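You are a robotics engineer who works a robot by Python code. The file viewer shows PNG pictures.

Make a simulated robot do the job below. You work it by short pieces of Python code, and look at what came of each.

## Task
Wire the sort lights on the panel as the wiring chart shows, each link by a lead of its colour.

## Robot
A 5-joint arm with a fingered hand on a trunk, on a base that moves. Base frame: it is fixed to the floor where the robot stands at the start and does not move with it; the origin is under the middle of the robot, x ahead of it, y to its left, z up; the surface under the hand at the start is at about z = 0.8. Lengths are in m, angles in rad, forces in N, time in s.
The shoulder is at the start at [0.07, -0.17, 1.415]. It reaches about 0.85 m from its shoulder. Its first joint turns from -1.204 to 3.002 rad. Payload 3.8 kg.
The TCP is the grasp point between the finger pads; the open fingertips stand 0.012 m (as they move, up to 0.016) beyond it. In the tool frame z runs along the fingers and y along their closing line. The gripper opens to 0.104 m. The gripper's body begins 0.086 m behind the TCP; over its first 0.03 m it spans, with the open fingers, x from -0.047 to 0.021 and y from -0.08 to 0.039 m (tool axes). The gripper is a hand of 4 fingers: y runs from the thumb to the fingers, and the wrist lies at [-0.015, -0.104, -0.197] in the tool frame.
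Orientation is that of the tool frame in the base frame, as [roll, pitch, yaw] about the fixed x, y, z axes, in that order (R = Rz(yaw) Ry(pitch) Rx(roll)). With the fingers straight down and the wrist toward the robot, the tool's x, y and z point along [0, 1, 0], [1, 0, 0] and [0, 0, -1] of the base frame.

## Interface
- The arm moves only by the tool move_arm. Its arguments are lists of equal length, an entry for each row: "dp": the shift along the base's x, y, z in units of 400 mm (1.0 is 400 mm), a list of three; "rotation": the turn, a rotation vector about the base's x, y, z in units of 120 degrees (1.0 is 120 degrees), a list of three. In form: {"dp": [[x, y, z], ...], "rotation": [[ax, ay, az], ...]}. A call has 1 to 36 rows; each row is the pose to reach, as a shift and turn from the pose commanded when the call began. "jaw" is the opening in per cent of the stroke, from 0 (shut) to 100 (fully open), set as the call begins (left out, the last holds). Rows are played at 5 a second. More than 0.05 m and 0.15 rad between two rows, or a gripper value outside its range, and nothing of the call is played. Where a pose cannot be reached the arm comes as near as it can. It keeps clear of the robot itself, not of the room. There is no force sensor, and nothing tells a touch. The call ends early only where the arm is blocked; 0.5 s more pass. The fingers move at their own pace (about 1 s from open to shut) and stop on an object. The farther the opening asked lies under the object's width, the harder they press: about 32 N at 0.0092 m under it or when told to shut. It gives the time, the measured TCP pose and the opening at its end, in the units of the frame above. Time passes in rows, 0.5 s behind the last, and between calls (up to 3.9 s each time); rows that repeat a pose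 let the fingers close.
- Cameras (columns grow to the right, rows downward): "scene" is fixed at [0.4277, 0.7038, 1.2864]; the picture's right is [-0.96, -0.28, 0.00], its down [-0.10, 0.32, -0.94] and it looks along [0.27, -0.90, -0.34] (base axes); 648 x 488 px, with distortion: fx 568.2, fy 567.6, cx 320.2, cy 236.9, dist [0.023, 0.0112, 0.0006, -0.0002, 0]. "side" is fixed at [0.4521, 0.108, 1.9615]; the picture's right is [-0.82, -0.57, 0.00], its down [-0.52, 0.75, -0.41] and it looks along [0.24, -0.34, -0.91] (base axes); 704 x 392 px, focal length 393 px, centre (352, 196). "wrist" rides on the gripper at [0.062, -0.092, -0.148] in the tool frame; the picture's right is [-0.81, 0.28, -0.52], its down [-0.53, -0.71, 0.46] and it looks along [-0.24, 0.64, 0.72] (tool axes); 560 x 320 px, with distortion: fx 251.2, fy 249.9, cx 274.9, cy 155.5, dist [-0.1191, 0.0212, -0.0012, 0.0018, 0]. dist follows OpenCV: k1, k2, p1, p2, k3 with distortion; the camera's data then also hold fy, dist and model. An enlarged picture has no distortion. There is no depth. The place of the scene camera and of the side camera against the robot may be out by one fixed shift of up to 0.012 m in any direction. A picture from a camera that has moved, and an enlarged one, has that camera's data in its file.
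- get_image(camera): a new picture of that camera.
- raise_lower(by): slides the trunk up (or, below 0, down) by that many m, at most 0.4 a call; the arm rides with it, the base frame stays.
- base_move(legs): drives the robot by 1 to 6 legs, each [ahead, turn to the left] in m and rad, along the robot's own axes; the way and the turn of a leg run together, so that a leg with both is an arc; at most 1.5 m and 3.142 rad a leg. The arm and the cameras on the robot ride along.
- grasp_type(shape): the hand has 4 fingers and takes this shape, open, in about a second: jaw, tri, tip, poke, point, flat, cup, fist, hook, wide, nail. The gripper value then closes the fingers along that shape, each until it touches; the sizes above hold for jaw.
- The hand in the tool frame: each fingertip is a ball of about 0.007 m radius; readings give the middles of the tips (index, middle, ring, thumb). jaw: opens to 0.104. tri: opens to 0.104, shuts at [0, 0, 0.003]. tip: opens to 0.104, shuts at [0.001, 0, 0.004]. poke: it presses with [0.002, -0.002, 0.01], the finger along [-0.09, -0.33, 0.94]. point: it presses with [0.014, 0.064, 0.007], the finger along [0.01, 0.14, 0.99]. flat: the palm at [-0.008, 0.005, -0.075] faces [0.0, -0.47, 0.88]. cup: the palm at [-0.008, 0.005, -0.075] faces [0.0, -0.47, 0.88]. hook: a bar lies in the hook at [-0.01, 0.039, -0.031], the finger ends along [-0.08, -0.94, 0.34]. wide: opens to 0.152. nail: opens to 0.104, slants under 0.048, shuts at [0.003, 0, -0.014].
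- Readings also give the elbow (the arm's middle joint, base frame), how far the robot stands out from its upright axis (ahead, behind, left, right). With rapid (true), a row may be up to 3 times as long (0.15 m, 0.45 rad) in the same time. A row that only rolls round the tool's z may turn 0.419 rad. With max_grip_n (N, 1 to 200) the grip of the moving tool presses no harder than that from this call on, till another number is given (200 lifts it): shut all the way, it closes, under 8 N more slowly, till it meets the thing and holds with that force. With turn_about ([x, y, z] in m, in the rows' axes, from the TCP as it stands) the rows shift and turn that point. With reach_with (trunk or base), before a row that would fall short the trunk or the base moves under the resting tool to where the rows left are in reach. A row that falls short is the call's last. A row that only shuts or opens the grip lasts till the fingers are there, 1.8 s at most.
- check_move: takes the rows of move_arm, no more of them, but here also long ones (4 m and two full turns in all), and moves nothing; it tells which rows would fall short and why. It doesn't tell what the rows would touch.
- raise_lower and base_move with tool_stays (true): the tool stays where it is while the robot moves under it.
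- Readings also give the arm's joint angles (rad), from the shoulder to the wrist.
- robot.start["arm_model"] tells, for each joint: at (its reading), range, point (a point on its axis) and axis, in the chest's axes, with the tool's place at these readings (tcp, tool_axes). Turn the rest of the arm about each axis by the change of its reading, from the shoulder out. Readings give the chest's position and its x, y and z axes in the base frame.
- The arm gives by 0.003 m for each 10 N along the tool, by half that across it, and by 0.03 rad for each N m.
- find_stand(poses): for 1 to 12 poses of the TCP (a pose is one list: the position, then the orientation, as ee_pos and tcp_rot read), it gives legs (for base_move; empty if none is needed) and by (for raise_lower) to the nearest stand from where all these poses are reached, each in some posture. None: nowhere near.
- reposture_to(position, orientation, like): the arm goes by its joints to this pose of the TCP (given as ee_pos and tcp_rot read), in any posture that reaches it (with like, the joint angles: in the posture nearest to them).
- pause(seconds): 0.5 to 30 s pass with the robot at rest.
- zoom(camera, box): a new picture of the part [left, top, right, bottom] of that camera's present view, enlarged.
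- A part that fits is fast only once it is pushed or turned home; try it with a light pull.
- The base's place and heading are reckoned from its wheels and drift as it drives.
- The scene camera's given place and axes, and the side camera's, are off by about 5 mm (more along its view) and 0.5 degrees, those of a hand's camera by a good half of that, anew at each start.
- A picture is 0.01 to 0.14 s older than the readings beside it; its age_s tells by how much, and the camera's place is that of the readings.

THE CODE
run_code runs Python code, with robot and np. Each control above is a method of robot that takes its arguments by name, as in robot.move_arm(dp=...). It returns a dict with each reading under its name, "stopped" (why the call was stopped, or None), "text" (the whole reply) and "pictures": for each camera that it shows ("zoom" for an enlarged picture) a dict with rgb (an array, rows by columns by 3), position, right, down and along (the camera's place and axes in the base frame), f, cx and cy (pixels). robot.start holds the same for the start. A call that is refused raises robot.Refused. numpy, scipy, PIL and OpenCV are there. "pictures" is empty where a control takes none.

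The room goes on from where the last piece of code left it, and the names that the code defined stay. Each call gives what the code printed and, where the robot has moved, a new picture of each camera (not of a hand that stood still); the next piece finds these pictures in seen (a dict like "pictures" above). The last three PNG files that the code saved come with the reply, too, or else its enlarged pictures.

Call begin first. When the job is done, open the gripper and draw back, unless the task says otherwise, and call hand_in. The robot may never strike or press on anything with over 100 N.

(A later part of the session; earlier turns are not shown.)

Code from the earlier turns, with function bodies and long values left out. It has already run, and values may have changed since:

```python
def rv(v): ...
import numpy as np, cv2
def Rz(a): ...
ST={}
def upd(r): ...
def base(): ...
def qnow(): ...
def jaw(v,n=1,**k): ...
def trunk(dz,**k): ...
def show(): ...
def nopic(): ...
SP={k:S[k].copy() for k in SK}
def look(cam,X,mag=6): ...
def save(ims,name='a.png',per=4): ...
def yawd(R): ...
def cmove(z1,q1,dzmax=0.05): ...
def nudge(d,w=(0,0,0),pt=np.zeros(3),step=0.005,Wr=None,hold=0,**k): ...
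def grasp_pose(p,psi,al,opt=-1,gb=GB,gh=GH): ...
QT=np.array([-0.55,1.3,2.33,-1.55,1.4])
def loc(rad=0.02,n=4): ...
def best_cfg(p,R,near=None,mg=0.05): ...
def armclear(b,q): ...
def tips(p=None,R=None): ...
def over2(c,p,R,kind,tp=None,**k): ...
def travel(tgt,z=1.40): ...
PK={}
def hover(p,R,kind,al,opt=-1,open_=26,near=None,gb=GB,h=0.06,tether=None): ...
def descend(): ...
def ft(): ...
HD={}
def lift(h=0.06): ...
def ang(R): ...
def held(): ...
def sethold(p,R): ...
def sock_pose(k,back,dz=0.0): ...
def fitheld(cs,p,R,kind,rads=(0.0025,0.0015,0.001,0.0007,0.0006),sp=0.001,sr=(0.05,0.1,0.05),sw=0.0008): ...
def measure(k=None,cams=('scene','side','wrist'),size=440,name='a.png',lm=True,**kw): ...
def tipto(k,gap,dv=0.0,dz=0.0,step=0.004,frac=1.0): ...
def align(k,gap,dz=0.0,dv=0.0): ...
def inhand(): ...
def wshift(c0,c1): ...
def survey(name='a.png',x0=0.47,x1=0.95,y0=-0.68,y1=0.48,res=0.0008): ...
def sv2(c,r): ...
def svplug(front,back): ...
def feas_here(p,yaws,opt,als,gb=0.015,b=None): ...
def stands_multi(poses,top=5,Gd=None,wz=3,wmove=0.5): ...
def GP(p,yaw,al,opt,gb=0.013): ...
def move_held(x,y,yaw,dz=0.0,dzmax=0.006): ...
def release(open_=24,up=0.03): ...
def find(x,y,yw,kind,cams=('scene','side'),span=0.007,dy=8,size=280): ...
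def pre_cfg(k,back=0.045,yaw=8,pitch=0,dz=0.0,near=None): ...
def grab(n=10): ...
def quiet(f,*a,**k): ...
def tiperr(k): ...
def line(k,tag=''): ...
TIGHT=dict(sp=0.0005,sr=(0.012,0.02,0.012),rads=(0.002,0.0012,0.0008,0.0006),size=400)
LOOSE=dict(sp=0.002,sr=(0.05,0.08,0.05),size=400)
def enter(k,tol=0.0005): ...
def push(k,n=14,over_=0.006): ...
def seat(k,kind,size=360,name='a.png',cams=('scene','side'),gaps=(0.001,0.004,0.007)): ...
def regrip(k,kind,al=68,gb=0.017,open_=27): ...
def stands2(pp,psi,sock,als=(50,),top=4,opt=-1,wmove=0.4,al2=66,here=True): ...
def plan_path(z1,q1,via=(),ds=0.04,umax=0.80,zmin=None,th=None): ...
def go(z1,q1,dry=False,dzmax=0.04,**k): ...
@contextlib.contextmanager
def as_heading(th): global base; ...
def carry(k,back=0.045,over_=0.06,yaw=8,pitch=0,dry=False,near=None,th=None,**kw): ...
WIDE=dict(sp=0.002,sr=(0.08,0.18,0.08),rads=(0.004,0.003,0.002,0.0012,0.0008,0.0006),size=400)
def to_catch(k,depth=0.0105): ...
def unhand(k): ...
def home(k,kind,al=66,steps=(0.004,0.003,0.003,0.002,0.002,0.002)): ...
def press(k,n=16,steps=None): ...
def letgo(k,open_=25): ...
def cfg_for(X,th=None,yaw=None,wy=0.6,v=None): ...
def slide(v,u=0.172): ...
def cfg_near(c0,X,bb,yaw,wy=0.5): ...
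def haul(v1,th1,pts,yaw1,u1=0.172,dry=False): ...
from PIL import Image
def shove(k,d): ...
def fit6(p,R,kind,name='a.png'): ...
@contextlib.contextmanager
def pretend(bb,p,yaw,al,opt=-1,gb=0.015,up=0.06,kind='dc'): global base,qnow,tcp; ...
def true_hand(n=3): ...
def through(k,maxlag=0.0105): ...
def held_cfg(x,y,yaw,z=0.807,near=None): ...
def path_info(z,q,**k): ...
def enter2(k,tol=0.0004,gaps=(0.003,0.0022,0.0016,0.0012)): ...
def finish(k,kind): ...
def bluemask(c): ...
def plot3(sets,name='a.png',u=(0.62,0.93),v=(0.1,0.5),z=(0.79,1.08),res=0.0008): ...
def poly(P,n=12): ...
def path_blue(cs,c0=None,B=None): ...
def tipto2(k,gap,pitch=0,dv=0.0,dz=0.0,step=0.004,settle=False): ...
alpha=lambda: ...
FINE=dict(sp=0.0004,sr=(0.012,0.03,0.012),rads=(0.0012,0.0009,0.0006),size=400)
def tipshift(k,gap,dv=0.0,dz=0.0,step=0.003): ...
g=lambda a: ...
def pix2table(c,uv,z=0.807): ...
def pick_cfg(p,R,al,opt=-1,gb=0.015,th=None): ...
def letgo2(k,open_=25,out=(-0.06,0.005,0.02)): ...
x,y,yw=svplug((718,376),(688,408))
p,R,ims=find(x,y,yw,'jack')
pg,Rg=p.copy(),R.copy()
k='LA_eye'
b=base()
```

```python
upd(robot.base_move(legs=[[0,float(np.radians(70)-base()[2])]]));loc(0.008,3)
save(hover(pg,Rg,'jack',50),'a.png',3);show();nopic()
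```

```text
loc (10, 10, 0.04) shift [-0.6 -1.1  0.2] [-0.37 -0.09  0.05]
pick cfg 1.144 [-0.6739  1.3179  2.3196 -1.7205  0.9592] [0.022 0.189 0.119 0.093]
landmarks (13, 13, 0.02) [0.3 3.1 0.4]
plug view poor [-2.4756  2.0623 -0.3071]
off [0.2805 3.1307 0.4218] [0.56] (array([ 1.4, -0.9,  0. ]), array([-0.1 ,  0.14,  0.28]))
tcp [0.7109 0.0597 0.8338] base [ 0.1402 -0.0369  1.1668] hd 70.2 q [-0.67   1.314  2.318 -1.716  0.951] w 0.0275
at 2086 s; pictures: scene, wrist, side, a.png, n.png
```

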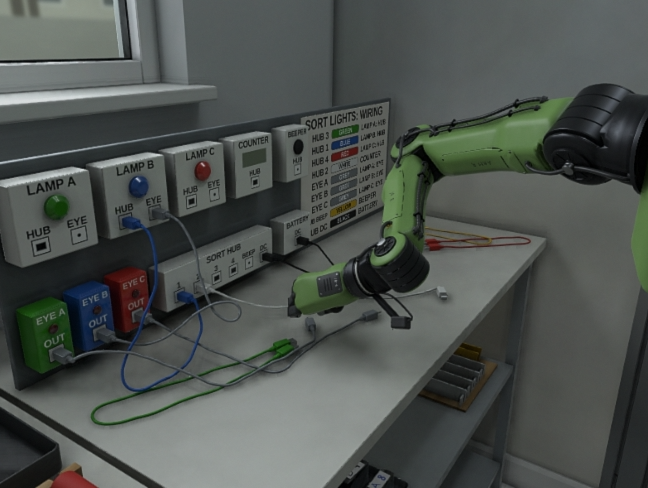

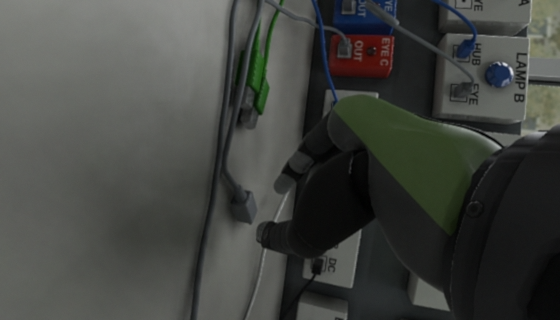

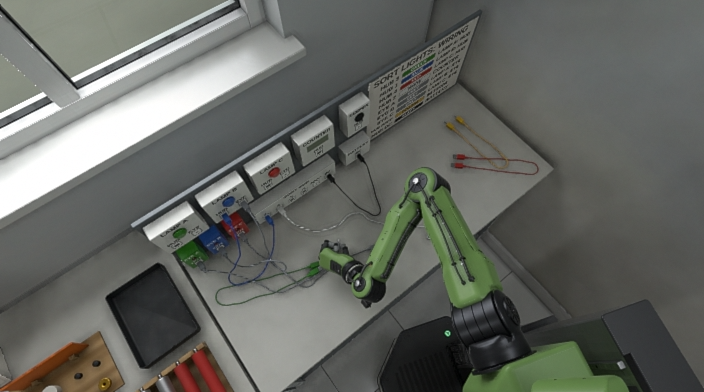

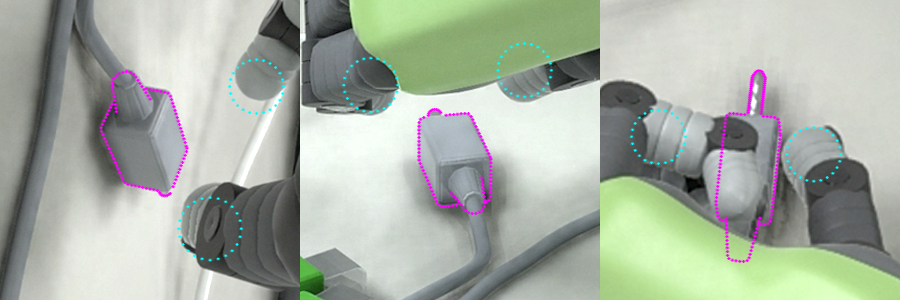

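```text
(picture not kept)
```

```python
PK['gp']=PK['gp']-[0,0,0.001];descend();grab(10);lift(0.10);show();measure(None,**LOOSE);print(held()[0],ang(held()[1]),inhand())
z,q=pre_cfg(k,0.045,6,2);print(z,q);VIA=[(0.67,0.13,0.98),(0.66,0.27,1.04),(0.74,0.345,1.05)]
cs,cl,P,ce,lean=plan_path(z+0.01,q,via=VIA);path_blue(cs);nopic()
```

```text
down (array([ 0.8, -0.2, -0.3]), array([ 0.26, -0.19, -0.35]))
w 10.6 index [ 0.8 11.6  4.3] thumb [  0.6 -12.2   3.2]
tcp [0.7087 0.0577 0.911 ] base [ 0.1409 -0.0369  1.2421] hd 70.2 q [-0.7    1.339  2.327 -1.726  0.997] w 0.0105
landmarks (10, 10, 0.02) off [ 1.2  0.1 -0.5] [-0.19  0.13  0.05]
moved in hand [-1.3  2.1 -0.3] [-1.2  3.  -0.3] ['22/29(pin 0)', '56/105(pin 43)', '71/92(pin 0)'] wrist off [-0.1 -0.1 -0.2]
[0.7204 0.0483 0.9066] yaw -43.3 nose-up -1.2 roll -3.2 P [-6.2  0.3 13.3]  yaw 0.0 nose-up -1.3 roll -3.3
1.1989041135308875 [-0.6982  2.173   1.6805 -0.4859  1.2602]
[0.695 0.084 0.936] yaw -35.7 nose-up -3.3 roll -2.8 [ 1.26 -0.72  1.41  2.39 -1.66  1.01] cable 0.173 clear 0.109
[0.681 0.111 0.961] yaw -28.3 nose-up -5.2 roll -2.4 [ 1.27 -0.74  1.48  2.44 -1.59  1.03] cable 0.172 clear 0.135
[0.669 0.14  0.984] yaw -21.3 nose-up -8.0 roll -1.4 [ 1.29 -0.73  1.55  2.45 -1.49  1.05] cable 0.168 clear 0.159
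[0.667 0.177 1.   ] yaw -14.3 nose-up -8.4 roll 1.2 [ 1.29 -0.7   1.63  2.45 -1.39  1.07] cable 0.159 clear 0.179
[0.664 0.214 1.016] yaw -7.6 nose-up -8.8 roll 3.8 [ 1.28 -0.66  1.71  2.44 -1.28  1.09] cable 0.148 clear 0.194
[0.661 0.25  1.031] yaw -0.7 nose-up -8.9 roll 6.2 [ 1.28 -0.61  1.79  2.41 -1.15  1.12] cable 0.146 clear 0.209
[0.674 0.283 1.042] yaw 4.2 nose-up -7.6 roll 7.7 [ 1.27 -0.57  1.88  2.33 -1.02  1.15] cable 0.140 clear 0.210
[0.703 0.31  1.045] yaw 6.9 nose-up -5.0 roll 7.4 [ 1.25 -0.55  1.96  2.21 -0.88  1.18] cable 0.117 clear 0.184
[0.732 0.337 1.049] yaw 9.9 nose-up -1.4 roll 5.2 [ 1.23 -0.56  2.08  2.09 -0.75  1.2 ] cable 0.104 clear 0.154
[0.768 0.345 1.045] yaw 9.1 nose-up 0.2 roll 3.2 [ 1.22 -0.6   2.13  1.96 -0.66  1.22] cable 0.084 clear 0.117
[0.807 0.346 1.038] yaw 7.3 nose-up 0.9 roll 1.9 [ 1.22 -0.65  2.15  1.82 -0.58  1.24] cable 0.064 clear 0.078
[0.847 0.347 1.03 ] yaw 6.0 nose-up 2.1 roll 0.2 [ 1.21 -0.7   2.17  1.68 -0.49  1.26] cable 0.052 clear 0.041
at 2093 s; pictures: scene, wrist, side, a.png, n.png
```

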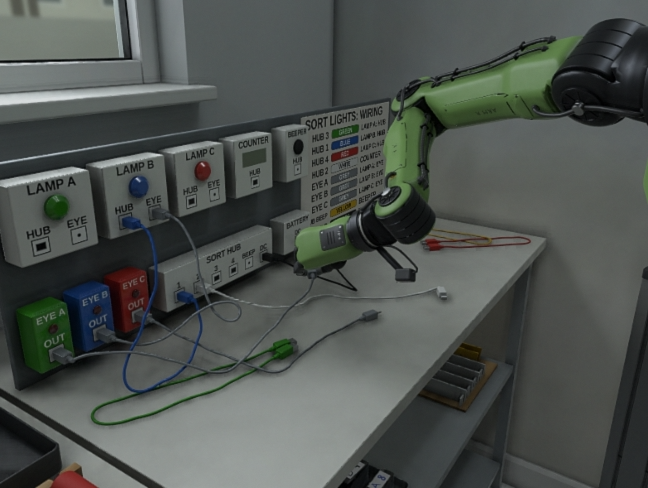

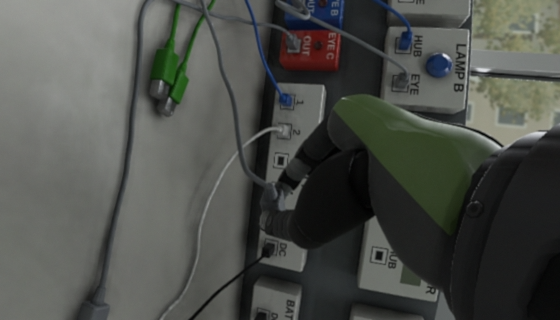

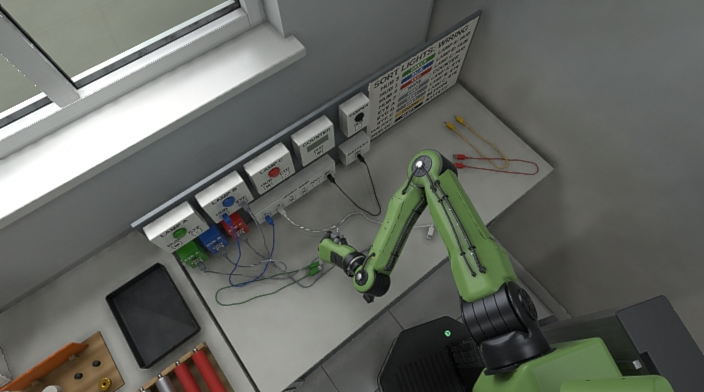

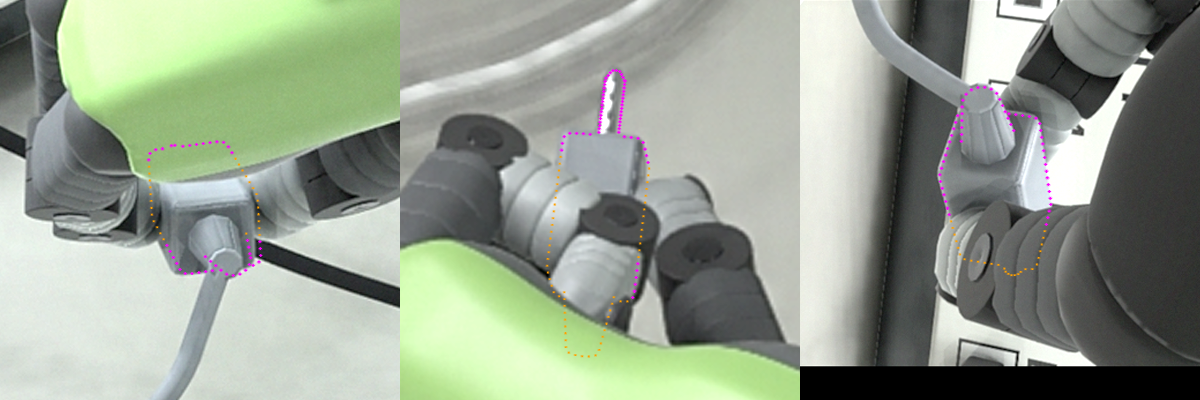

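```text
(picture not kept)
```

```python
go(z+0.01,q,via=VIA);cmove(z,q);show();print(ft());r=measure(k,**WIDE);print(inhand());nopic()
```

```text
tcp [0.8465 0.347  1.0205] base [ 0.1409 -0.0359  1.1977] hd 70.2 q [-0.696  2.171  1.677 -0.483  1.258] w 0.0093
w 9.3 index [ 2.  13.2  4.4] thumb [  1.3 -11.9   2.7]
landmarks (10, 10, 0.03) off [ 1.8  1.1 -0.2] [-0.03 -0.18 -0.01]
moved in hand [ 0.2  1.  -1.1] [ 2.5 -0.2 -0.5] ['66/89(pin 17)', '71/81(pin 64)', '80/93(pin 0)'] wrist off [ 0.2 -0.1 -0.1]
tip-socket (u,v,z) mm [-30.2   3.7   0.1] face [-44.1   2.4  -0.5] yaw 5.3 nose-up 2.7 roll 2.7
P [-5.5  1.3 14.2]  yaw -0.5 nose-up -0.9 roll -0.8
at 2116 s; pictures: scene, wrist, side, a.png, n.png
```

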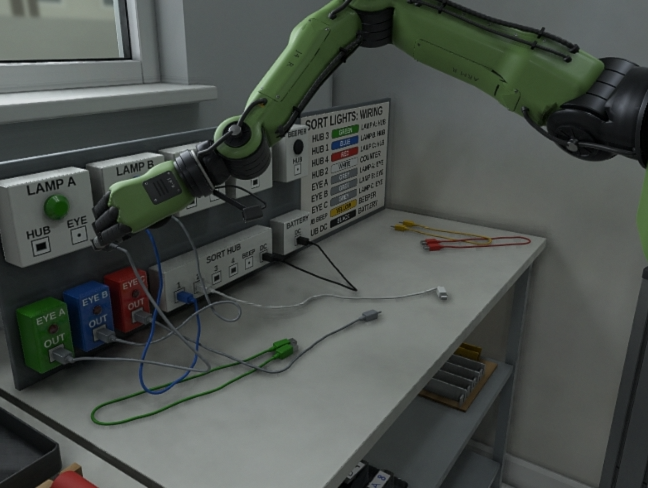

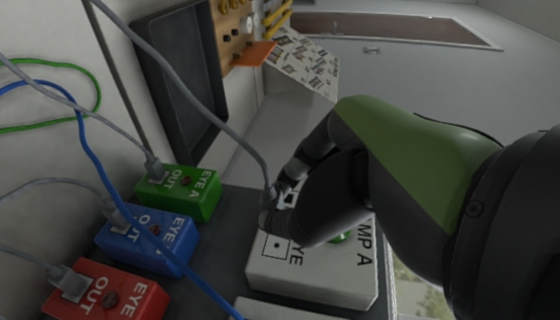

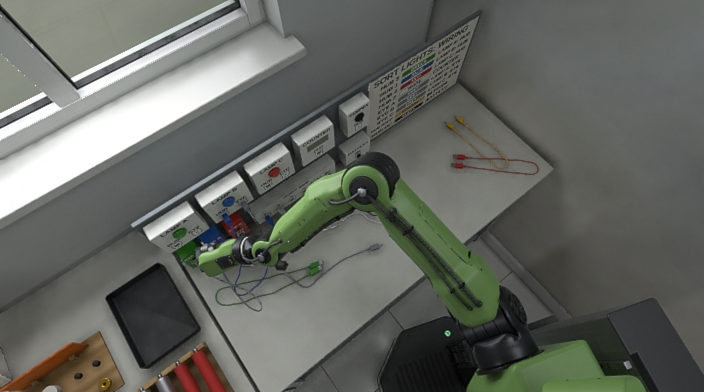

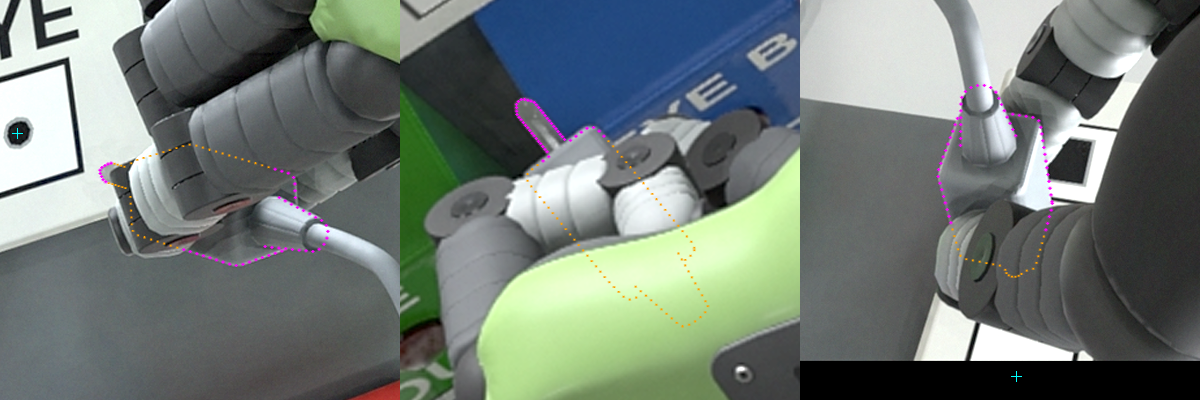

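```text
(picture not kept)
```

```python
def approach(k,tol=0.00045):
    align(k,0.012);quiet(measure,k,**TIGHT);line(k,'aligned')
    tipto(k,0.008);quiet(measure,k,**TIGHT);line(k,'8')
    if np.abs(tiperr(k)[1:]).max()>0.0025: print('off');return False
    for gap in(0.0052,0.0038,0.0027,0.002):
        tipshift(k,gap);quiet(measure,k,**FINE);line(k,'near');e=tiperr(k)
        if np.abs(e[1:]).max()>0.0016: print('jump');return False
        if abs(e[1])<tol and abs(e[2])<1.5*tol: return True
    return abs(e[1])<1.6*tol and abs(e[2])<2*tol
def stick(k):
    tipshift(k,-0.0045,step=0.002);HD['cmd']=0.0045;quiet(measure,k,axis=SP[k],**LOOSE);line(k,'entered');print(ft());e=tiperr(k)
    return e[0]>0.0017 and np.hypot(e[1],e[2])<0.0014
ok=approach(k);print(ok,armclear(base(),qnow()));nopic()
```

```text
aligned tip [-13.    0.5  -1. ] face -27.0 yaw -0.2 nose-up 0.0 roll 0.9 | [-0.2 -0.3 -0.2] [ 0.3 -0.1 -0.6] ['53/74(pin 0)', '50/68(pin 40)', '75/92(pin 0)']  LM
8 tip [-9.   1.2  0.8] face -23.0 yaw 0.1 nose-up -0.4 roll 0.5 | [-0.1 -0.  -0.1] [ 0.2  0.3 -0.3] ['58/75(pin 0)', '57/65(pin 52)', '78/88(pin 0)']  LM
near tip [-5.2 -0.8  0.7] face -19.2 yaw -0.3 nose-up -0.2 roll 1.7 | [ 0.2 -0.5  0.5] [ 1.4 -0.3 -0.2] ['56/71(pin 0)', '56/67(pin 52)', '78/90(pin 0)']  LM
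near tip [-4.  -0.3 -0.6] face -18.0 yaw -0.0 nose-up -0.2 roll 2.3 | [-0. -0.  0.] [ 0.8 -0.   0.3] ['54/73(pin 0)', '55/68(pin 53)', '84/93(pin 0)']  LM
True [0.017 0.302 0.164 0.12 ]
at 2127 s; pictures: scene, wrist, side, a.png, n.png
```

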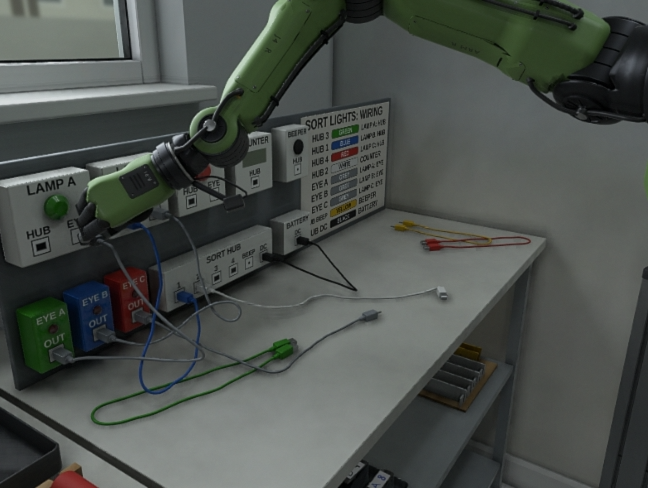

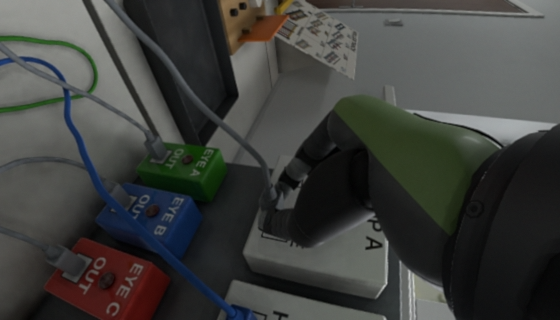

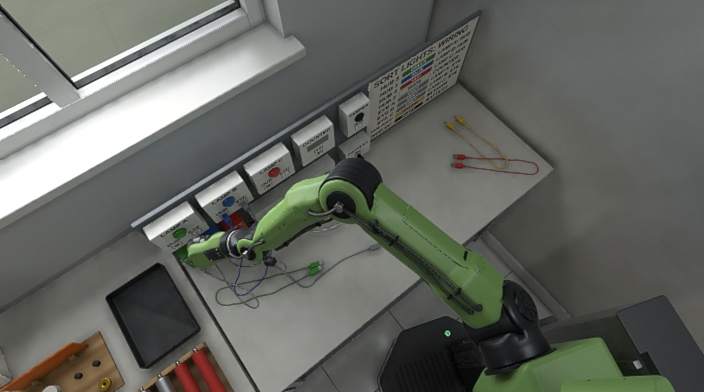

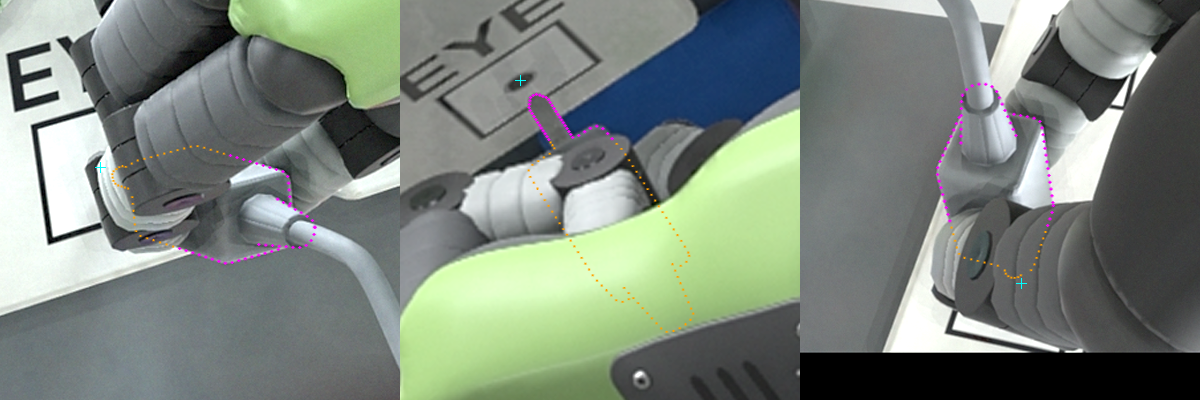

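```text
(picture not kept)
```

```python
ok=stick(k)
if ok:
    for d in(0.003,0.003,0.002):
        shove(k,d)
        if HD['cmd']-tiperr(k)[0]>0.0045: break
print(armclear(base(),qnow()));nopic()
```

```text
entered tip [ 2.6  0.3 -0.2] face -11.4 yaw -0.1 nose-up -0.5 roll 2.7 | [-0.4 -0.1  0.3] [0.8 0.1 0.2] ['61/74(pin 0)', '17/34(pin 14)', '75/90(pin 0)']  LM
w 10.8 index [ 1.2 12.1  3.8] thumb [  0.9 -12.1   2.5]
cmd 7.5 tip [4.7 0.4 0. ] face -9.3 yaw 0.9 nose-up -2.3 roll 1.8 | [ 0.   0.3 -0.3] [-0.8  1.8  1. ] ['61/74(pin 0)', '13/21(pin 9)', '86/91(pin 0)']  LM
    w 11.3 index [ 1.2 12.1  3.8] thumb [  0.9 -12.1   2.5]
cmd 10.5 tip [7.4 0.1 0.1] face -6.6 yaw 0.4 nose-up -2.2 roll 0.1 | [-0.2 -0.5  0.4] [-1.6 -0.2 -0.2] ['61/77(pin 0)', '9/11(pin 0)', '87/91(pin 0)']  LM
    w 11.9 index [ 0.8 12.5  2.6] thumb [  0.9 -12.1   2.5]
cmd 12.5 tip [ 8.1 -0.1  0.3] face -5.9 yaw -0.1 nose-up -0.4 roll -0.0 | [-0.1 -0.2  0.4] [-0.  -1.9 -0.5] ['63/77(pin 0)', '9/11(pin 0)', '83/91(pin 0)']  LM
    w 12.0 index [ 0.8 12.5  2.6] thumb [  0.9 -12.1   2.5]
[0.004 0.301 0.156 0.109]
at 2131 s; pictures: scene, wrist, side, a.png, n.png
```

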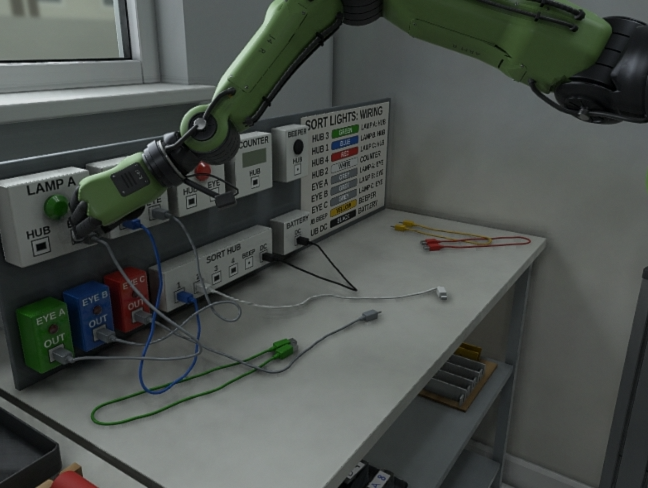

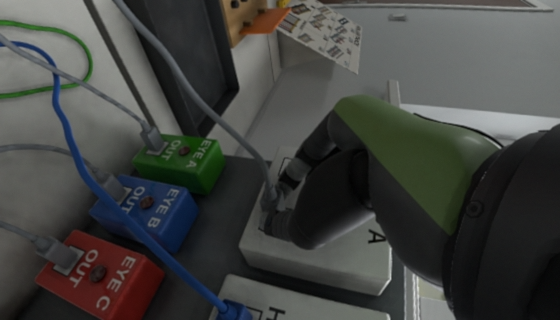

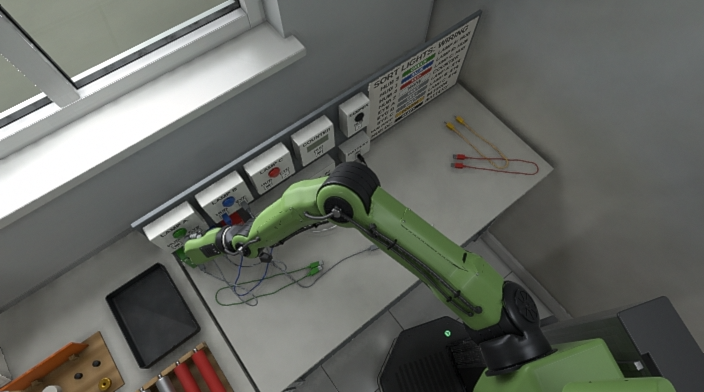

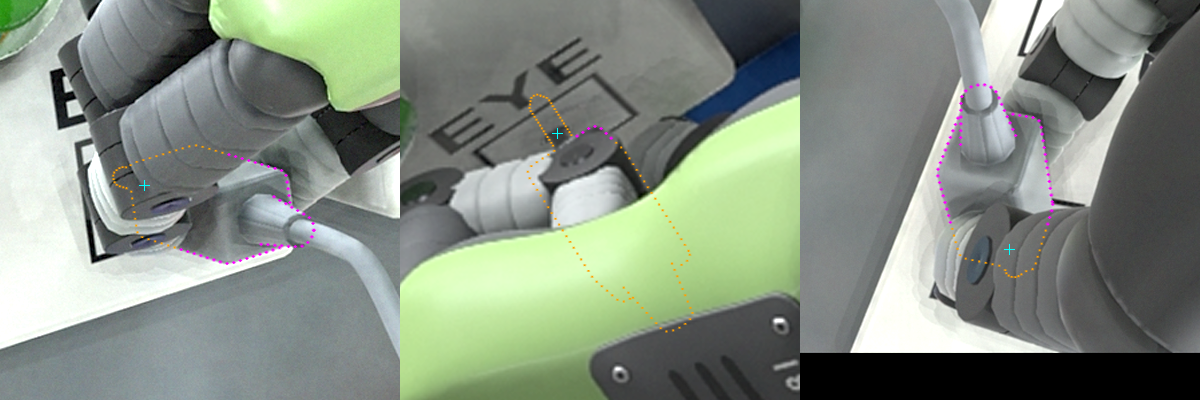

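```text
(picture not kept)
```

```python
unhand(k);r=seat(k,'jack',cams=('scene','wrist'));p=HD['seat'][0];print((p-SP[k])*1e3)
if -0.008<(p-SP[k])[0]<-0.003:
    ok=home(k,'jack');print(ok);letgo(k);r=seat(k,'jack',cams=('scene',))
show();nopic()
```

```text
LA_eye face [-5.  -0.1 -0.1] yaw 0.8 nose-up -0.4 roll 1.2 ['99/109(pin 0)', '91/101(pin 0)']
[-4.9581 -0.0596 -0.0805]
regrip cfg 1.208 [-0.8968  2.3027  1.6018 -0.736   1.3195] [0.021 0.283 0.166 0.132] drift 0.8
landmarks (9, 9, 0.02) [ 0.8  1.  -1. ]
down (array([ 0.8,  0.1, -0.3]), array([-0.08, -0.18,  0.13]))
w 10.1 index [ 5.1 11.5  4.1] thumb [ -2.1 -11.4   1.8]
held tip [10.2 -0.1 -0.1] face -3.8 yaw 0.3 nose-up -2.9 roll 1.6 | [ 1.1  0.4 -1.6] [1.7 3.  0.5] ['8/28(pin 0)', '43/66(pin 0)']  LM
fingers give
face/lag -1.1/2.3 -0.2/4.3 0.6/6.5 6.5/3.7
end tip [20.5  0.1 -0.8] face 6.5 yaw 0.6 nose-up -4.6 roll -2.1 | [-0.5  0.5 -1. ] [-1.3  2.1  0.8] ['10/20(pin 0)', '31/64(pin 0)']  LM
w 10.9 index [ 8.8 10.   3.5] thumb [  3.1 -12.5   3. ]
True
LA_eye face [-0.1 -0.1 -0.2] yaw 1.6 nose-up 2.0 roll -3.3 ['97/110(pin 0)']
tcp [0.861  0.3225 1.0671] base [ 0.1411 -0.036   1.2349] hd 70.2 q [-0.726  2.162  1.766 -0.798  1.117] w 0.0288
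at 2154 s; pictures: scene, wrist, side, a.png, n.png
```

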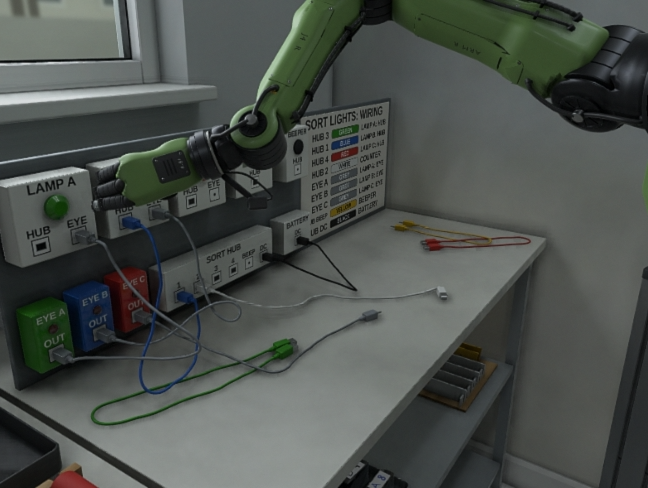

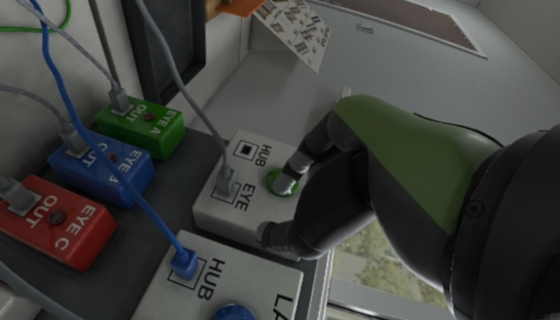

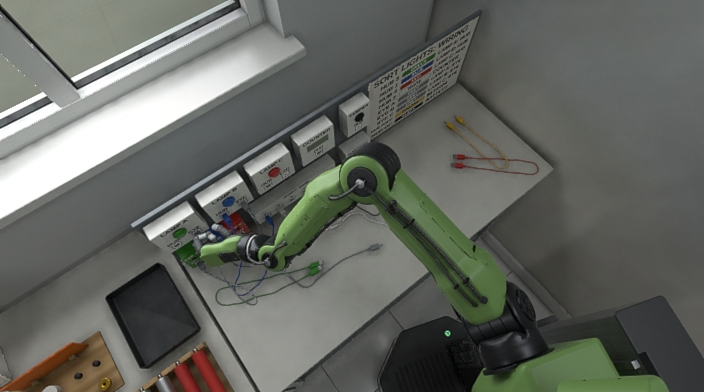

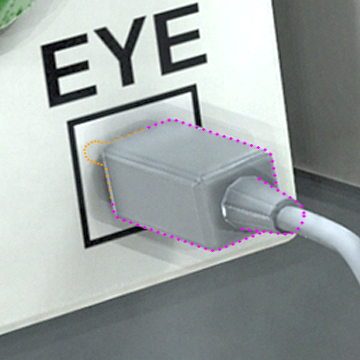

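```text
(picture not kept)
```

```python
nudge([-0.06,-0.02,0.02],step=0.015);go(1.45,QT);loc(0.01);upd(robot.base_move(legs=[[0,float(np.radians(40)-base()[2])]]));show();survey('sv.png',0.55,0.93,-0.12,0.48,0.0005)
cs_=look('scene',np.array([0.70,0.14,0.807]),8);Image.fromarray(np.clip(cs_['rgb']*1.6,0,255).astype(np.uint8)).save('a.png');nopic()
```

```text
loc (21, 21, 0.04) shift [1.4 1.3 1.3] [-0.31 -0.04 -0.23]
tcp [ 0.7196 -0.145   1.1263] base [ 0.1418 -0.0321  1.4451] hd 41.1 q [-0.543  1.293  2.33  -1.559  1.391] w 0.0287
at 2176 s; pictures: scene, wrist, side, sv.png, a.png, n.png
```

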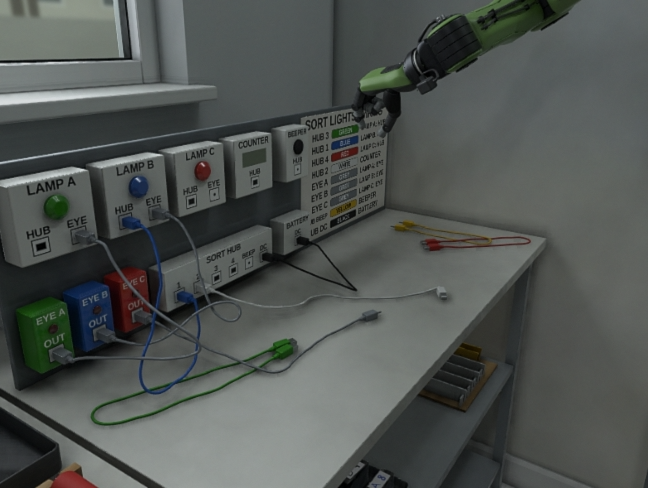

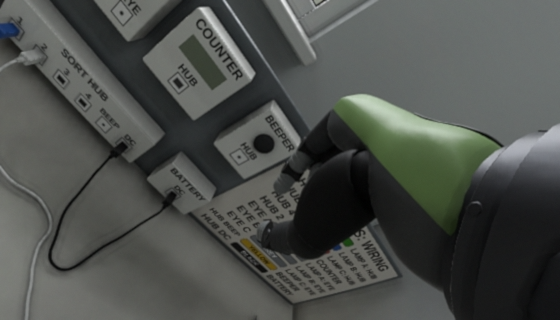

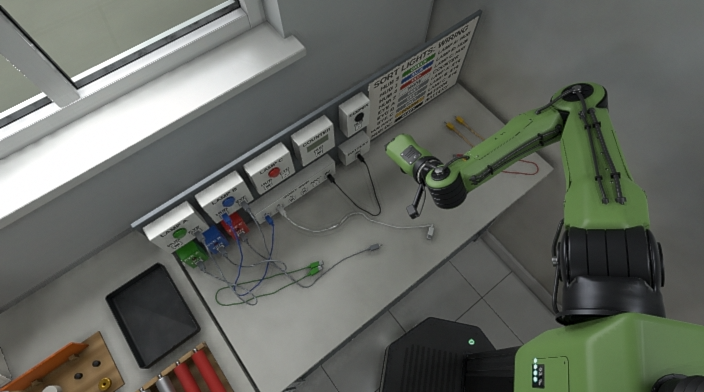

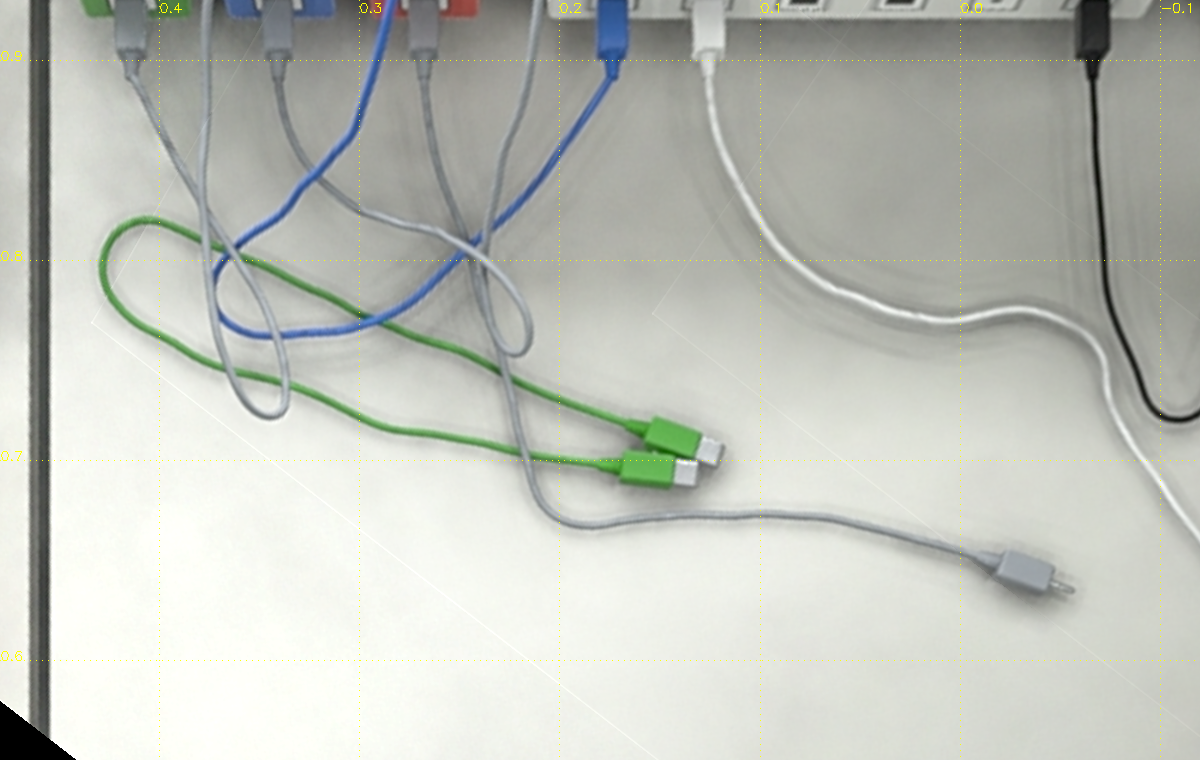

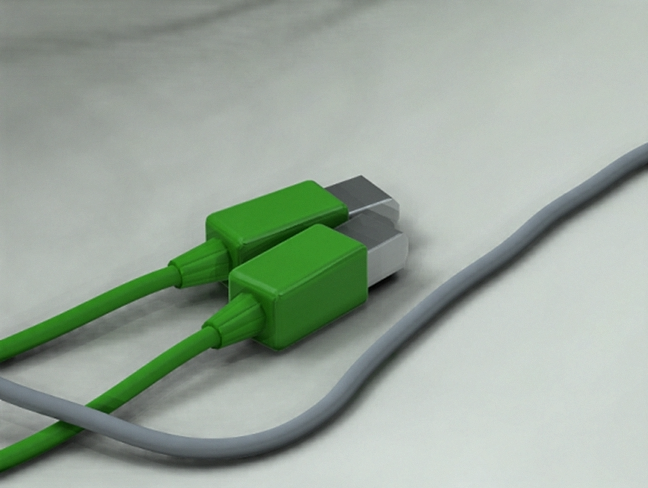

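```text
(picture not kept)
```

```python
x,y,yw=svplug((699,446),(646,431));p,R,i1=find(x,y,yw,'usb');pn1,Rn1=p.copy(),R.copy()
x,y,yw=svplug((672,471),(621,468));p2=np.array([x,y,0.807]);outs=[]
Rx=lambda a:rv(np.array([a,0,0.]))
for roll in(0,90):
    p6,R6=fit6(p2,Rz(np.radians(yw))@Rx(np.radians(roll)),'usb',name='t.png');outs.append(np.array(Image.open('t.png')));
    if roll==90: pn2,Rn2=p6,R6
p6,R6=fit6(pn1,Rn1,'usb',name='t.png');outs.append(np.array(Image.open('t.png')))
Image.fromarray(np.vstack(outs)).save('a.png');nopic()
```

```text
plug [0.705  0.1315 0.807 ] -109.8 [0.75, 0.68]
fit6 [0.6944 0.143  0.8057] yaw -93.6 nose-up -2.8 roll 3.1 ['102/136(pin 19)', '101/175(pin 26)']
fit6 [0.6935 0.1432 0.8067] yaw -95.2 nose-up -0.8 roll 88.2 ['120/145(pin 21)', '121/178(pin 38)']
fit6 [0.7048 0.1314 0.807 ] yaw -109.7 nose-up -0.2 roll 0.0 ['109/156(pin 27)', '127/172(pin 27)']
at 2176 s; pictures: t.png, a.png, n.png
```

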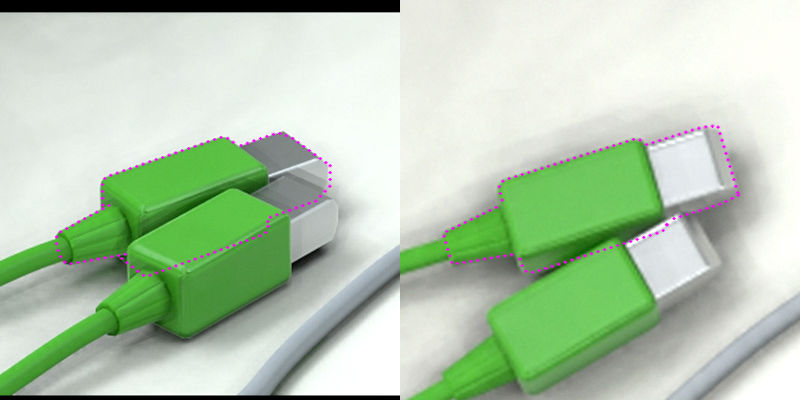

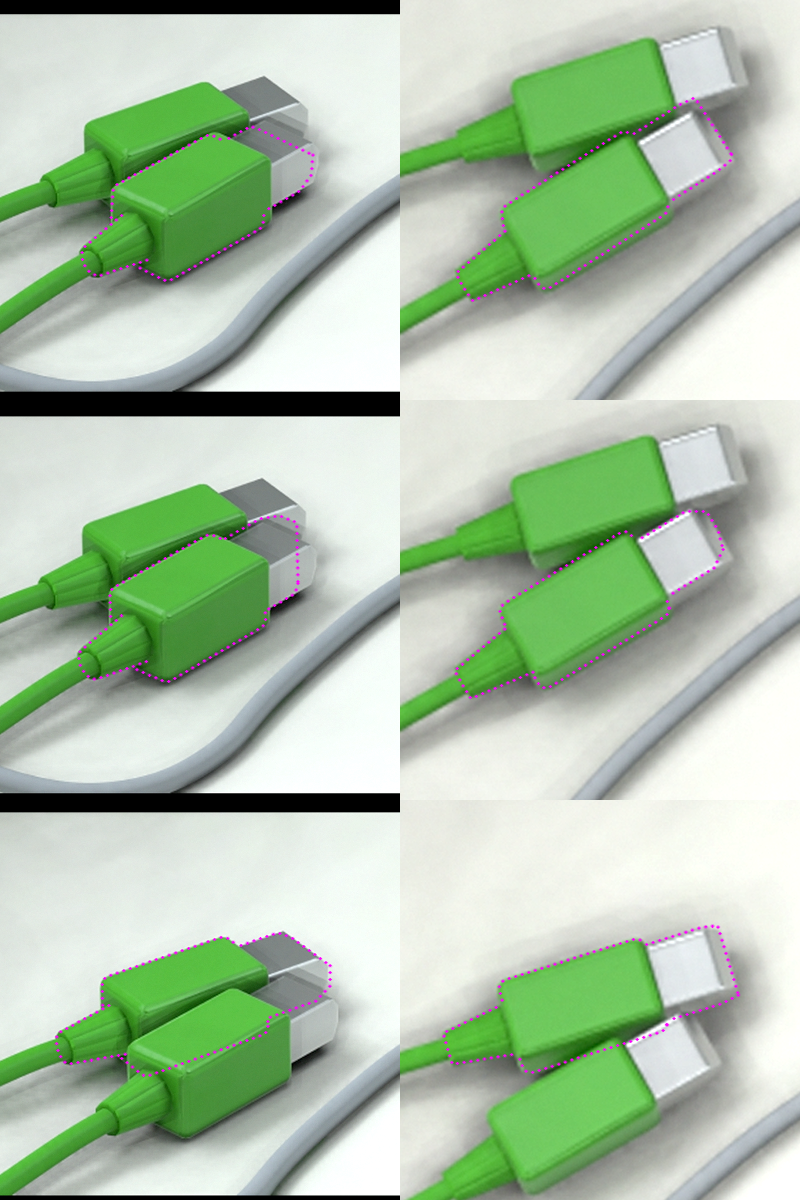

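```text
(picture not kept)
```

```python
X=np.array([0.698,0.138,0.807]);a=look('scene',X,16)['rgb'];b_=look('side',X,22)['rgb'];print(a.shape,b_.shape)
g=lambda a,s=2.0:np.clip(a*s,0,255).astype(np.uint8)
Image.fromarray(g(a)).resize((972,732),Image.BICUBIC).save('a.png');Image.fromarray(g(b_,1.6)).resize((1056,588),Image.BICUBIC).save('b.png');nopic()
```

```text
(488, 648, 3) (392, 704, 3)
at 2176 s; pictures: a.png, b.png, n.png
```

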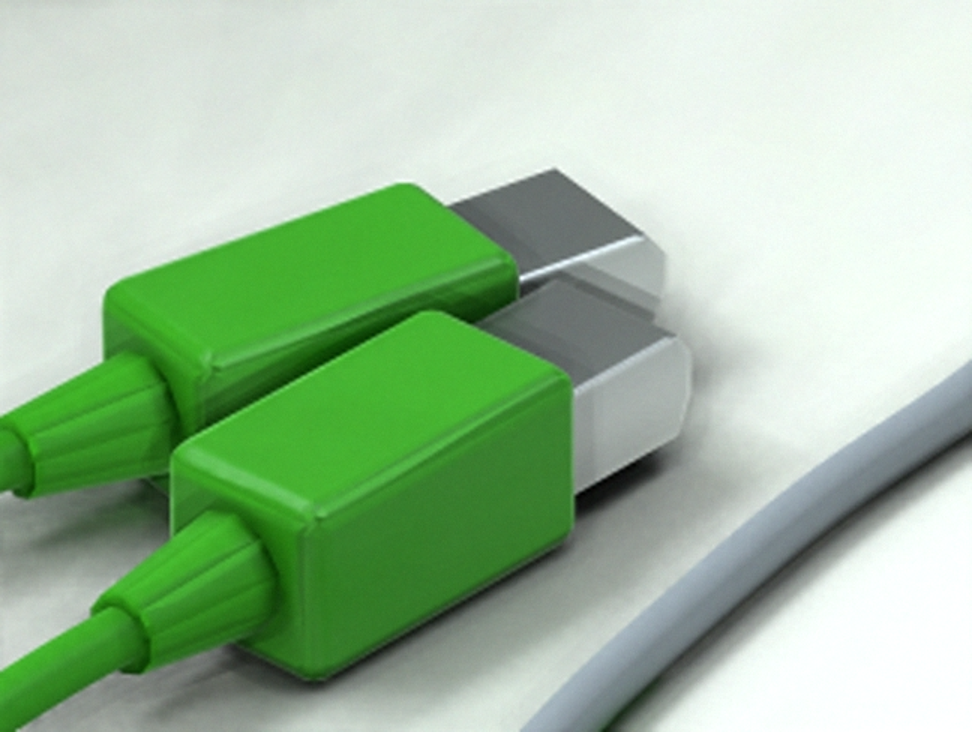

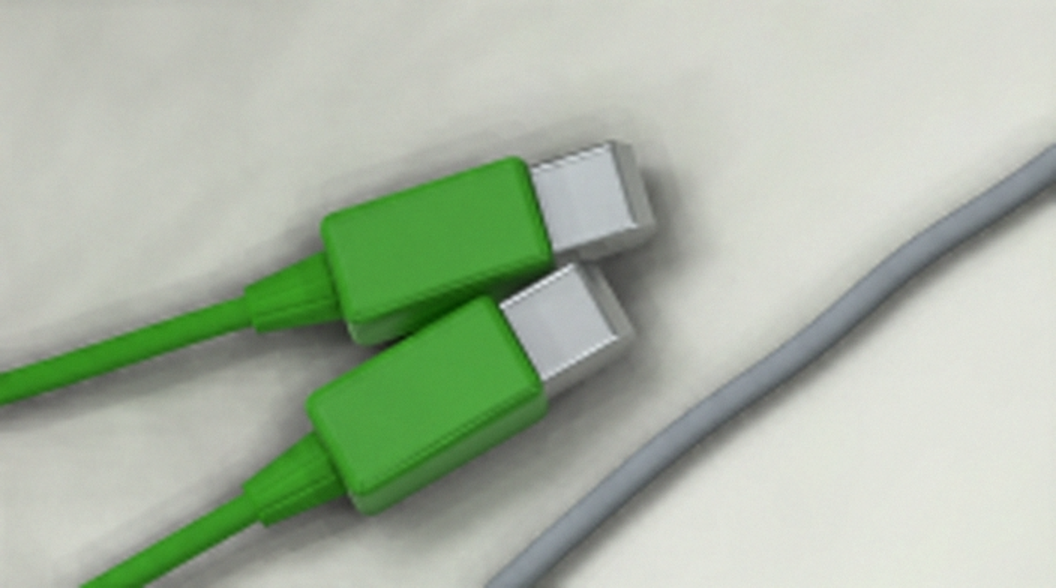

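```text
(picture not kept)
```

```python
c1_=pn1-0.013*Rn1[:,0];b=base();print(c1_,b)
for th in(50,60,70,80,90):
    print(th);bb=np.array([b[0],b[1],np.radians(th)])
    for yw,X in((-20,c1_),(-5,c1_+[0.012,-0.03,0]),(10,c1_+[0.025,-0.055,0])):
        feas_here(X+[0,0,0.013],[yw],-1,[0,10,20,30],0.0,b=bb)
```

```text
[0.7094 0.1437 0.807 ] [ 0.1418 -0.0321  0.718   1.4451]
50
  -20 1.11b      |1.13b      |1.14b      |1.44a      
   -5 1.12b      |1.14b      |1.13b      |1.11b      
   10 1.12b      |1.15b      |1.15b      |1.15b      
60
  -20 1.21b      |1.20b      |1.19b      |1.38a,1.18b
   -5 1.22b      |1.23b      |           |1.20b      
   10 1.22b      |1.24b      |           |           
70
  -20            |           |           |1.30a      
   -5            |           |1.30a      |1.35a      
   10            |1.30a      |1.32a      |1.35a      
80
  -20 1.35a      |1.35a      |           |           
   -5 1.34a      |1.37a      |1.41a      |           
   10 1.33a      |1.36a      |1.39a      |1.44a      
90
  -20 1.42a      |           |           |           
   -5 1.40a      |1.44a      |           |           
   10 1.36a      |1.40a      |1.45a      |
at 2176 s; pictures: none, as the robot has not moved
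```

```python
upd(robot.base_move(legs=[[0,float(np.radians(50)-base()[2])]]));loc(0.01);jaw(0,5,max_grip_n=6);print(ft())
T=np.array(ST['fingertips']);tm=(T[0]+T[3])/2
_,gR=grasp_pose(c1_,np.radians(-20),np.radians(20),-1,0,0);tgt=c1_+[0,0,0.0139]
gp=tgt-gR@tm;z,q=best_cfg(gp,gR,np.array([-0.7,2.2,2.2,-0.5,1.4]));print(z,q,armclear(np.r_[base()[:3],z],q))
go(z+0.07,q);cmove(z+0.012,q);t=true_hand();print(t and t[:3]);off=t[0] if t is not None else np.zeros(3)
print(tips()+off-tgt);save([over2(look(c,c1_+[0,0,0.01]),pn1,Rn1,'usb',tips()+off,span=0.08,size=400) for c in('scene','side','wrist')],'a.png',3);nopic()
```

```text
loc (12, 12, 0.03) shift [-0.4 -4.1 -0.3] [-0.18  0.05 -0.17]
w 0.0 index [2.1 4.1 4.3] thumb [ 0.2 -6.6  2.3]
1.1369784028723986 [-0.9156  2.4826  2.0929 -0.6047  1.9978] [0.044 0.26  0.217 0.158]
(array([ 0.0012, -0.0001, -0.0003]), array([-0.    , -0.0039, -0.0002]), (7, 7, 0.03))
[[ 0.002   0.004   0.0089]
 [-0.0007 -0.0064  0.0115]]
at 2198 s; pictures: scene, wrist, side, a.png, n.png
```

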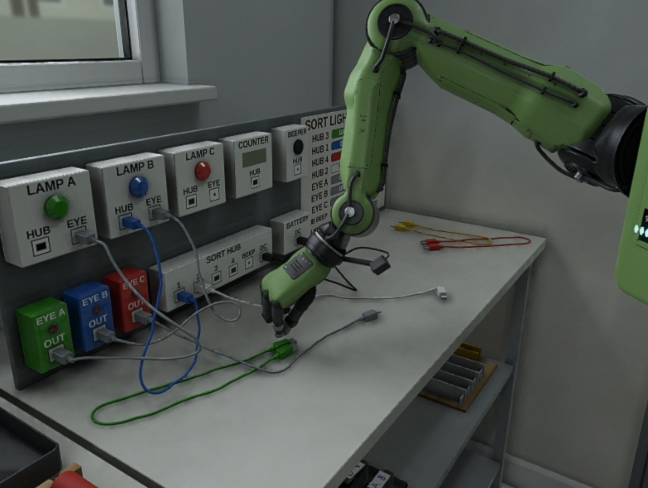

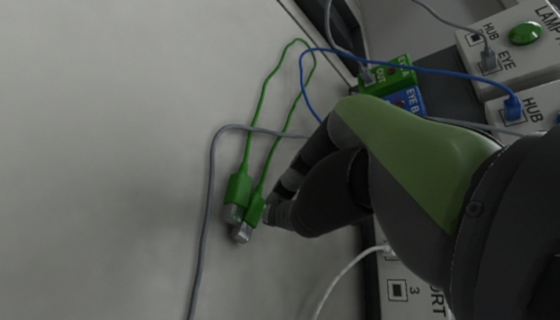

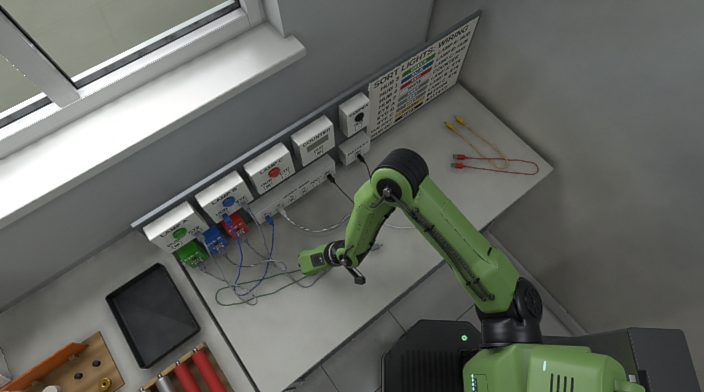

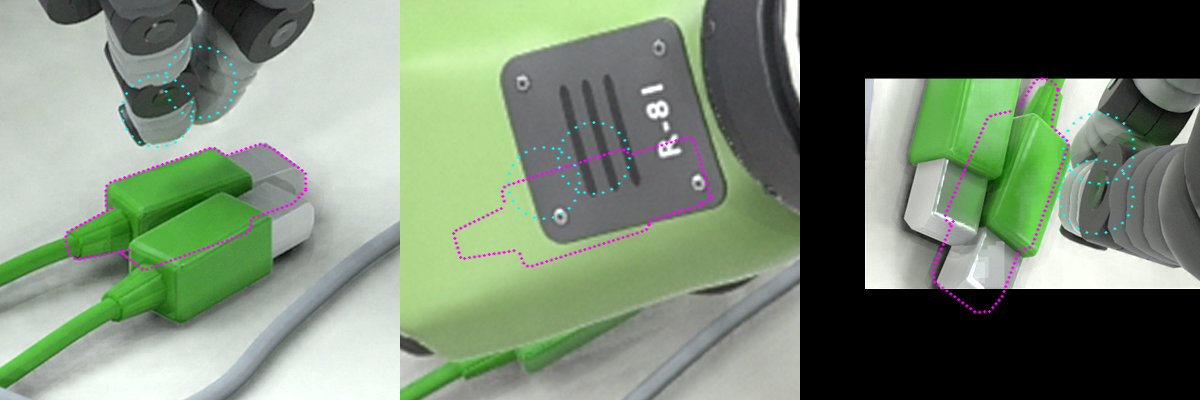

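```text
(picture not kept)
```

```python
ti=tips()[0]+off;e=tgt+0.001*(-Rn1[:,0])-ti;nudge([e[0],e[1],0]);ti=tips()[0]+off;trunk(tgt[2]-ti[2]-0.002);print(tips()+off-tgt,ft())
nudge([0.001,-0.012,0],step=0.004);print(tips()+off-tgt,ft());nudge([0.014,-0.026,0],w=[0,0,0.15],step=0.004);print(tips()+off-tgt,ft(),qnow());nopic()
```

```text
[[-0.0014  0.      0.0013]
 [-0.0029 -0.0095  0.0033]] w 0.0 index [2.7 2.8 3.6] thumb [ 0.2 -6.6  2.3]
[[ 0.0025 -0.0096  0.0012]
 [-0.0007 -0.0194  0.0019]] w 0.0 index [1.2 4.  3.6] thumb [ 0.6 -6.3  2.9]
[[ 0.0148 -0.0372 -0.0013]
 [ 0.0132 -0.0474 -0.0006]] w 0.0 index [1.2 4.  3.6] thumb [ 0.6 -6.3  2.9] [-0.798  2.126  2.084 -0.449  1.524]
at 2202 s; pictures: scene, wrist, side, n.png
```

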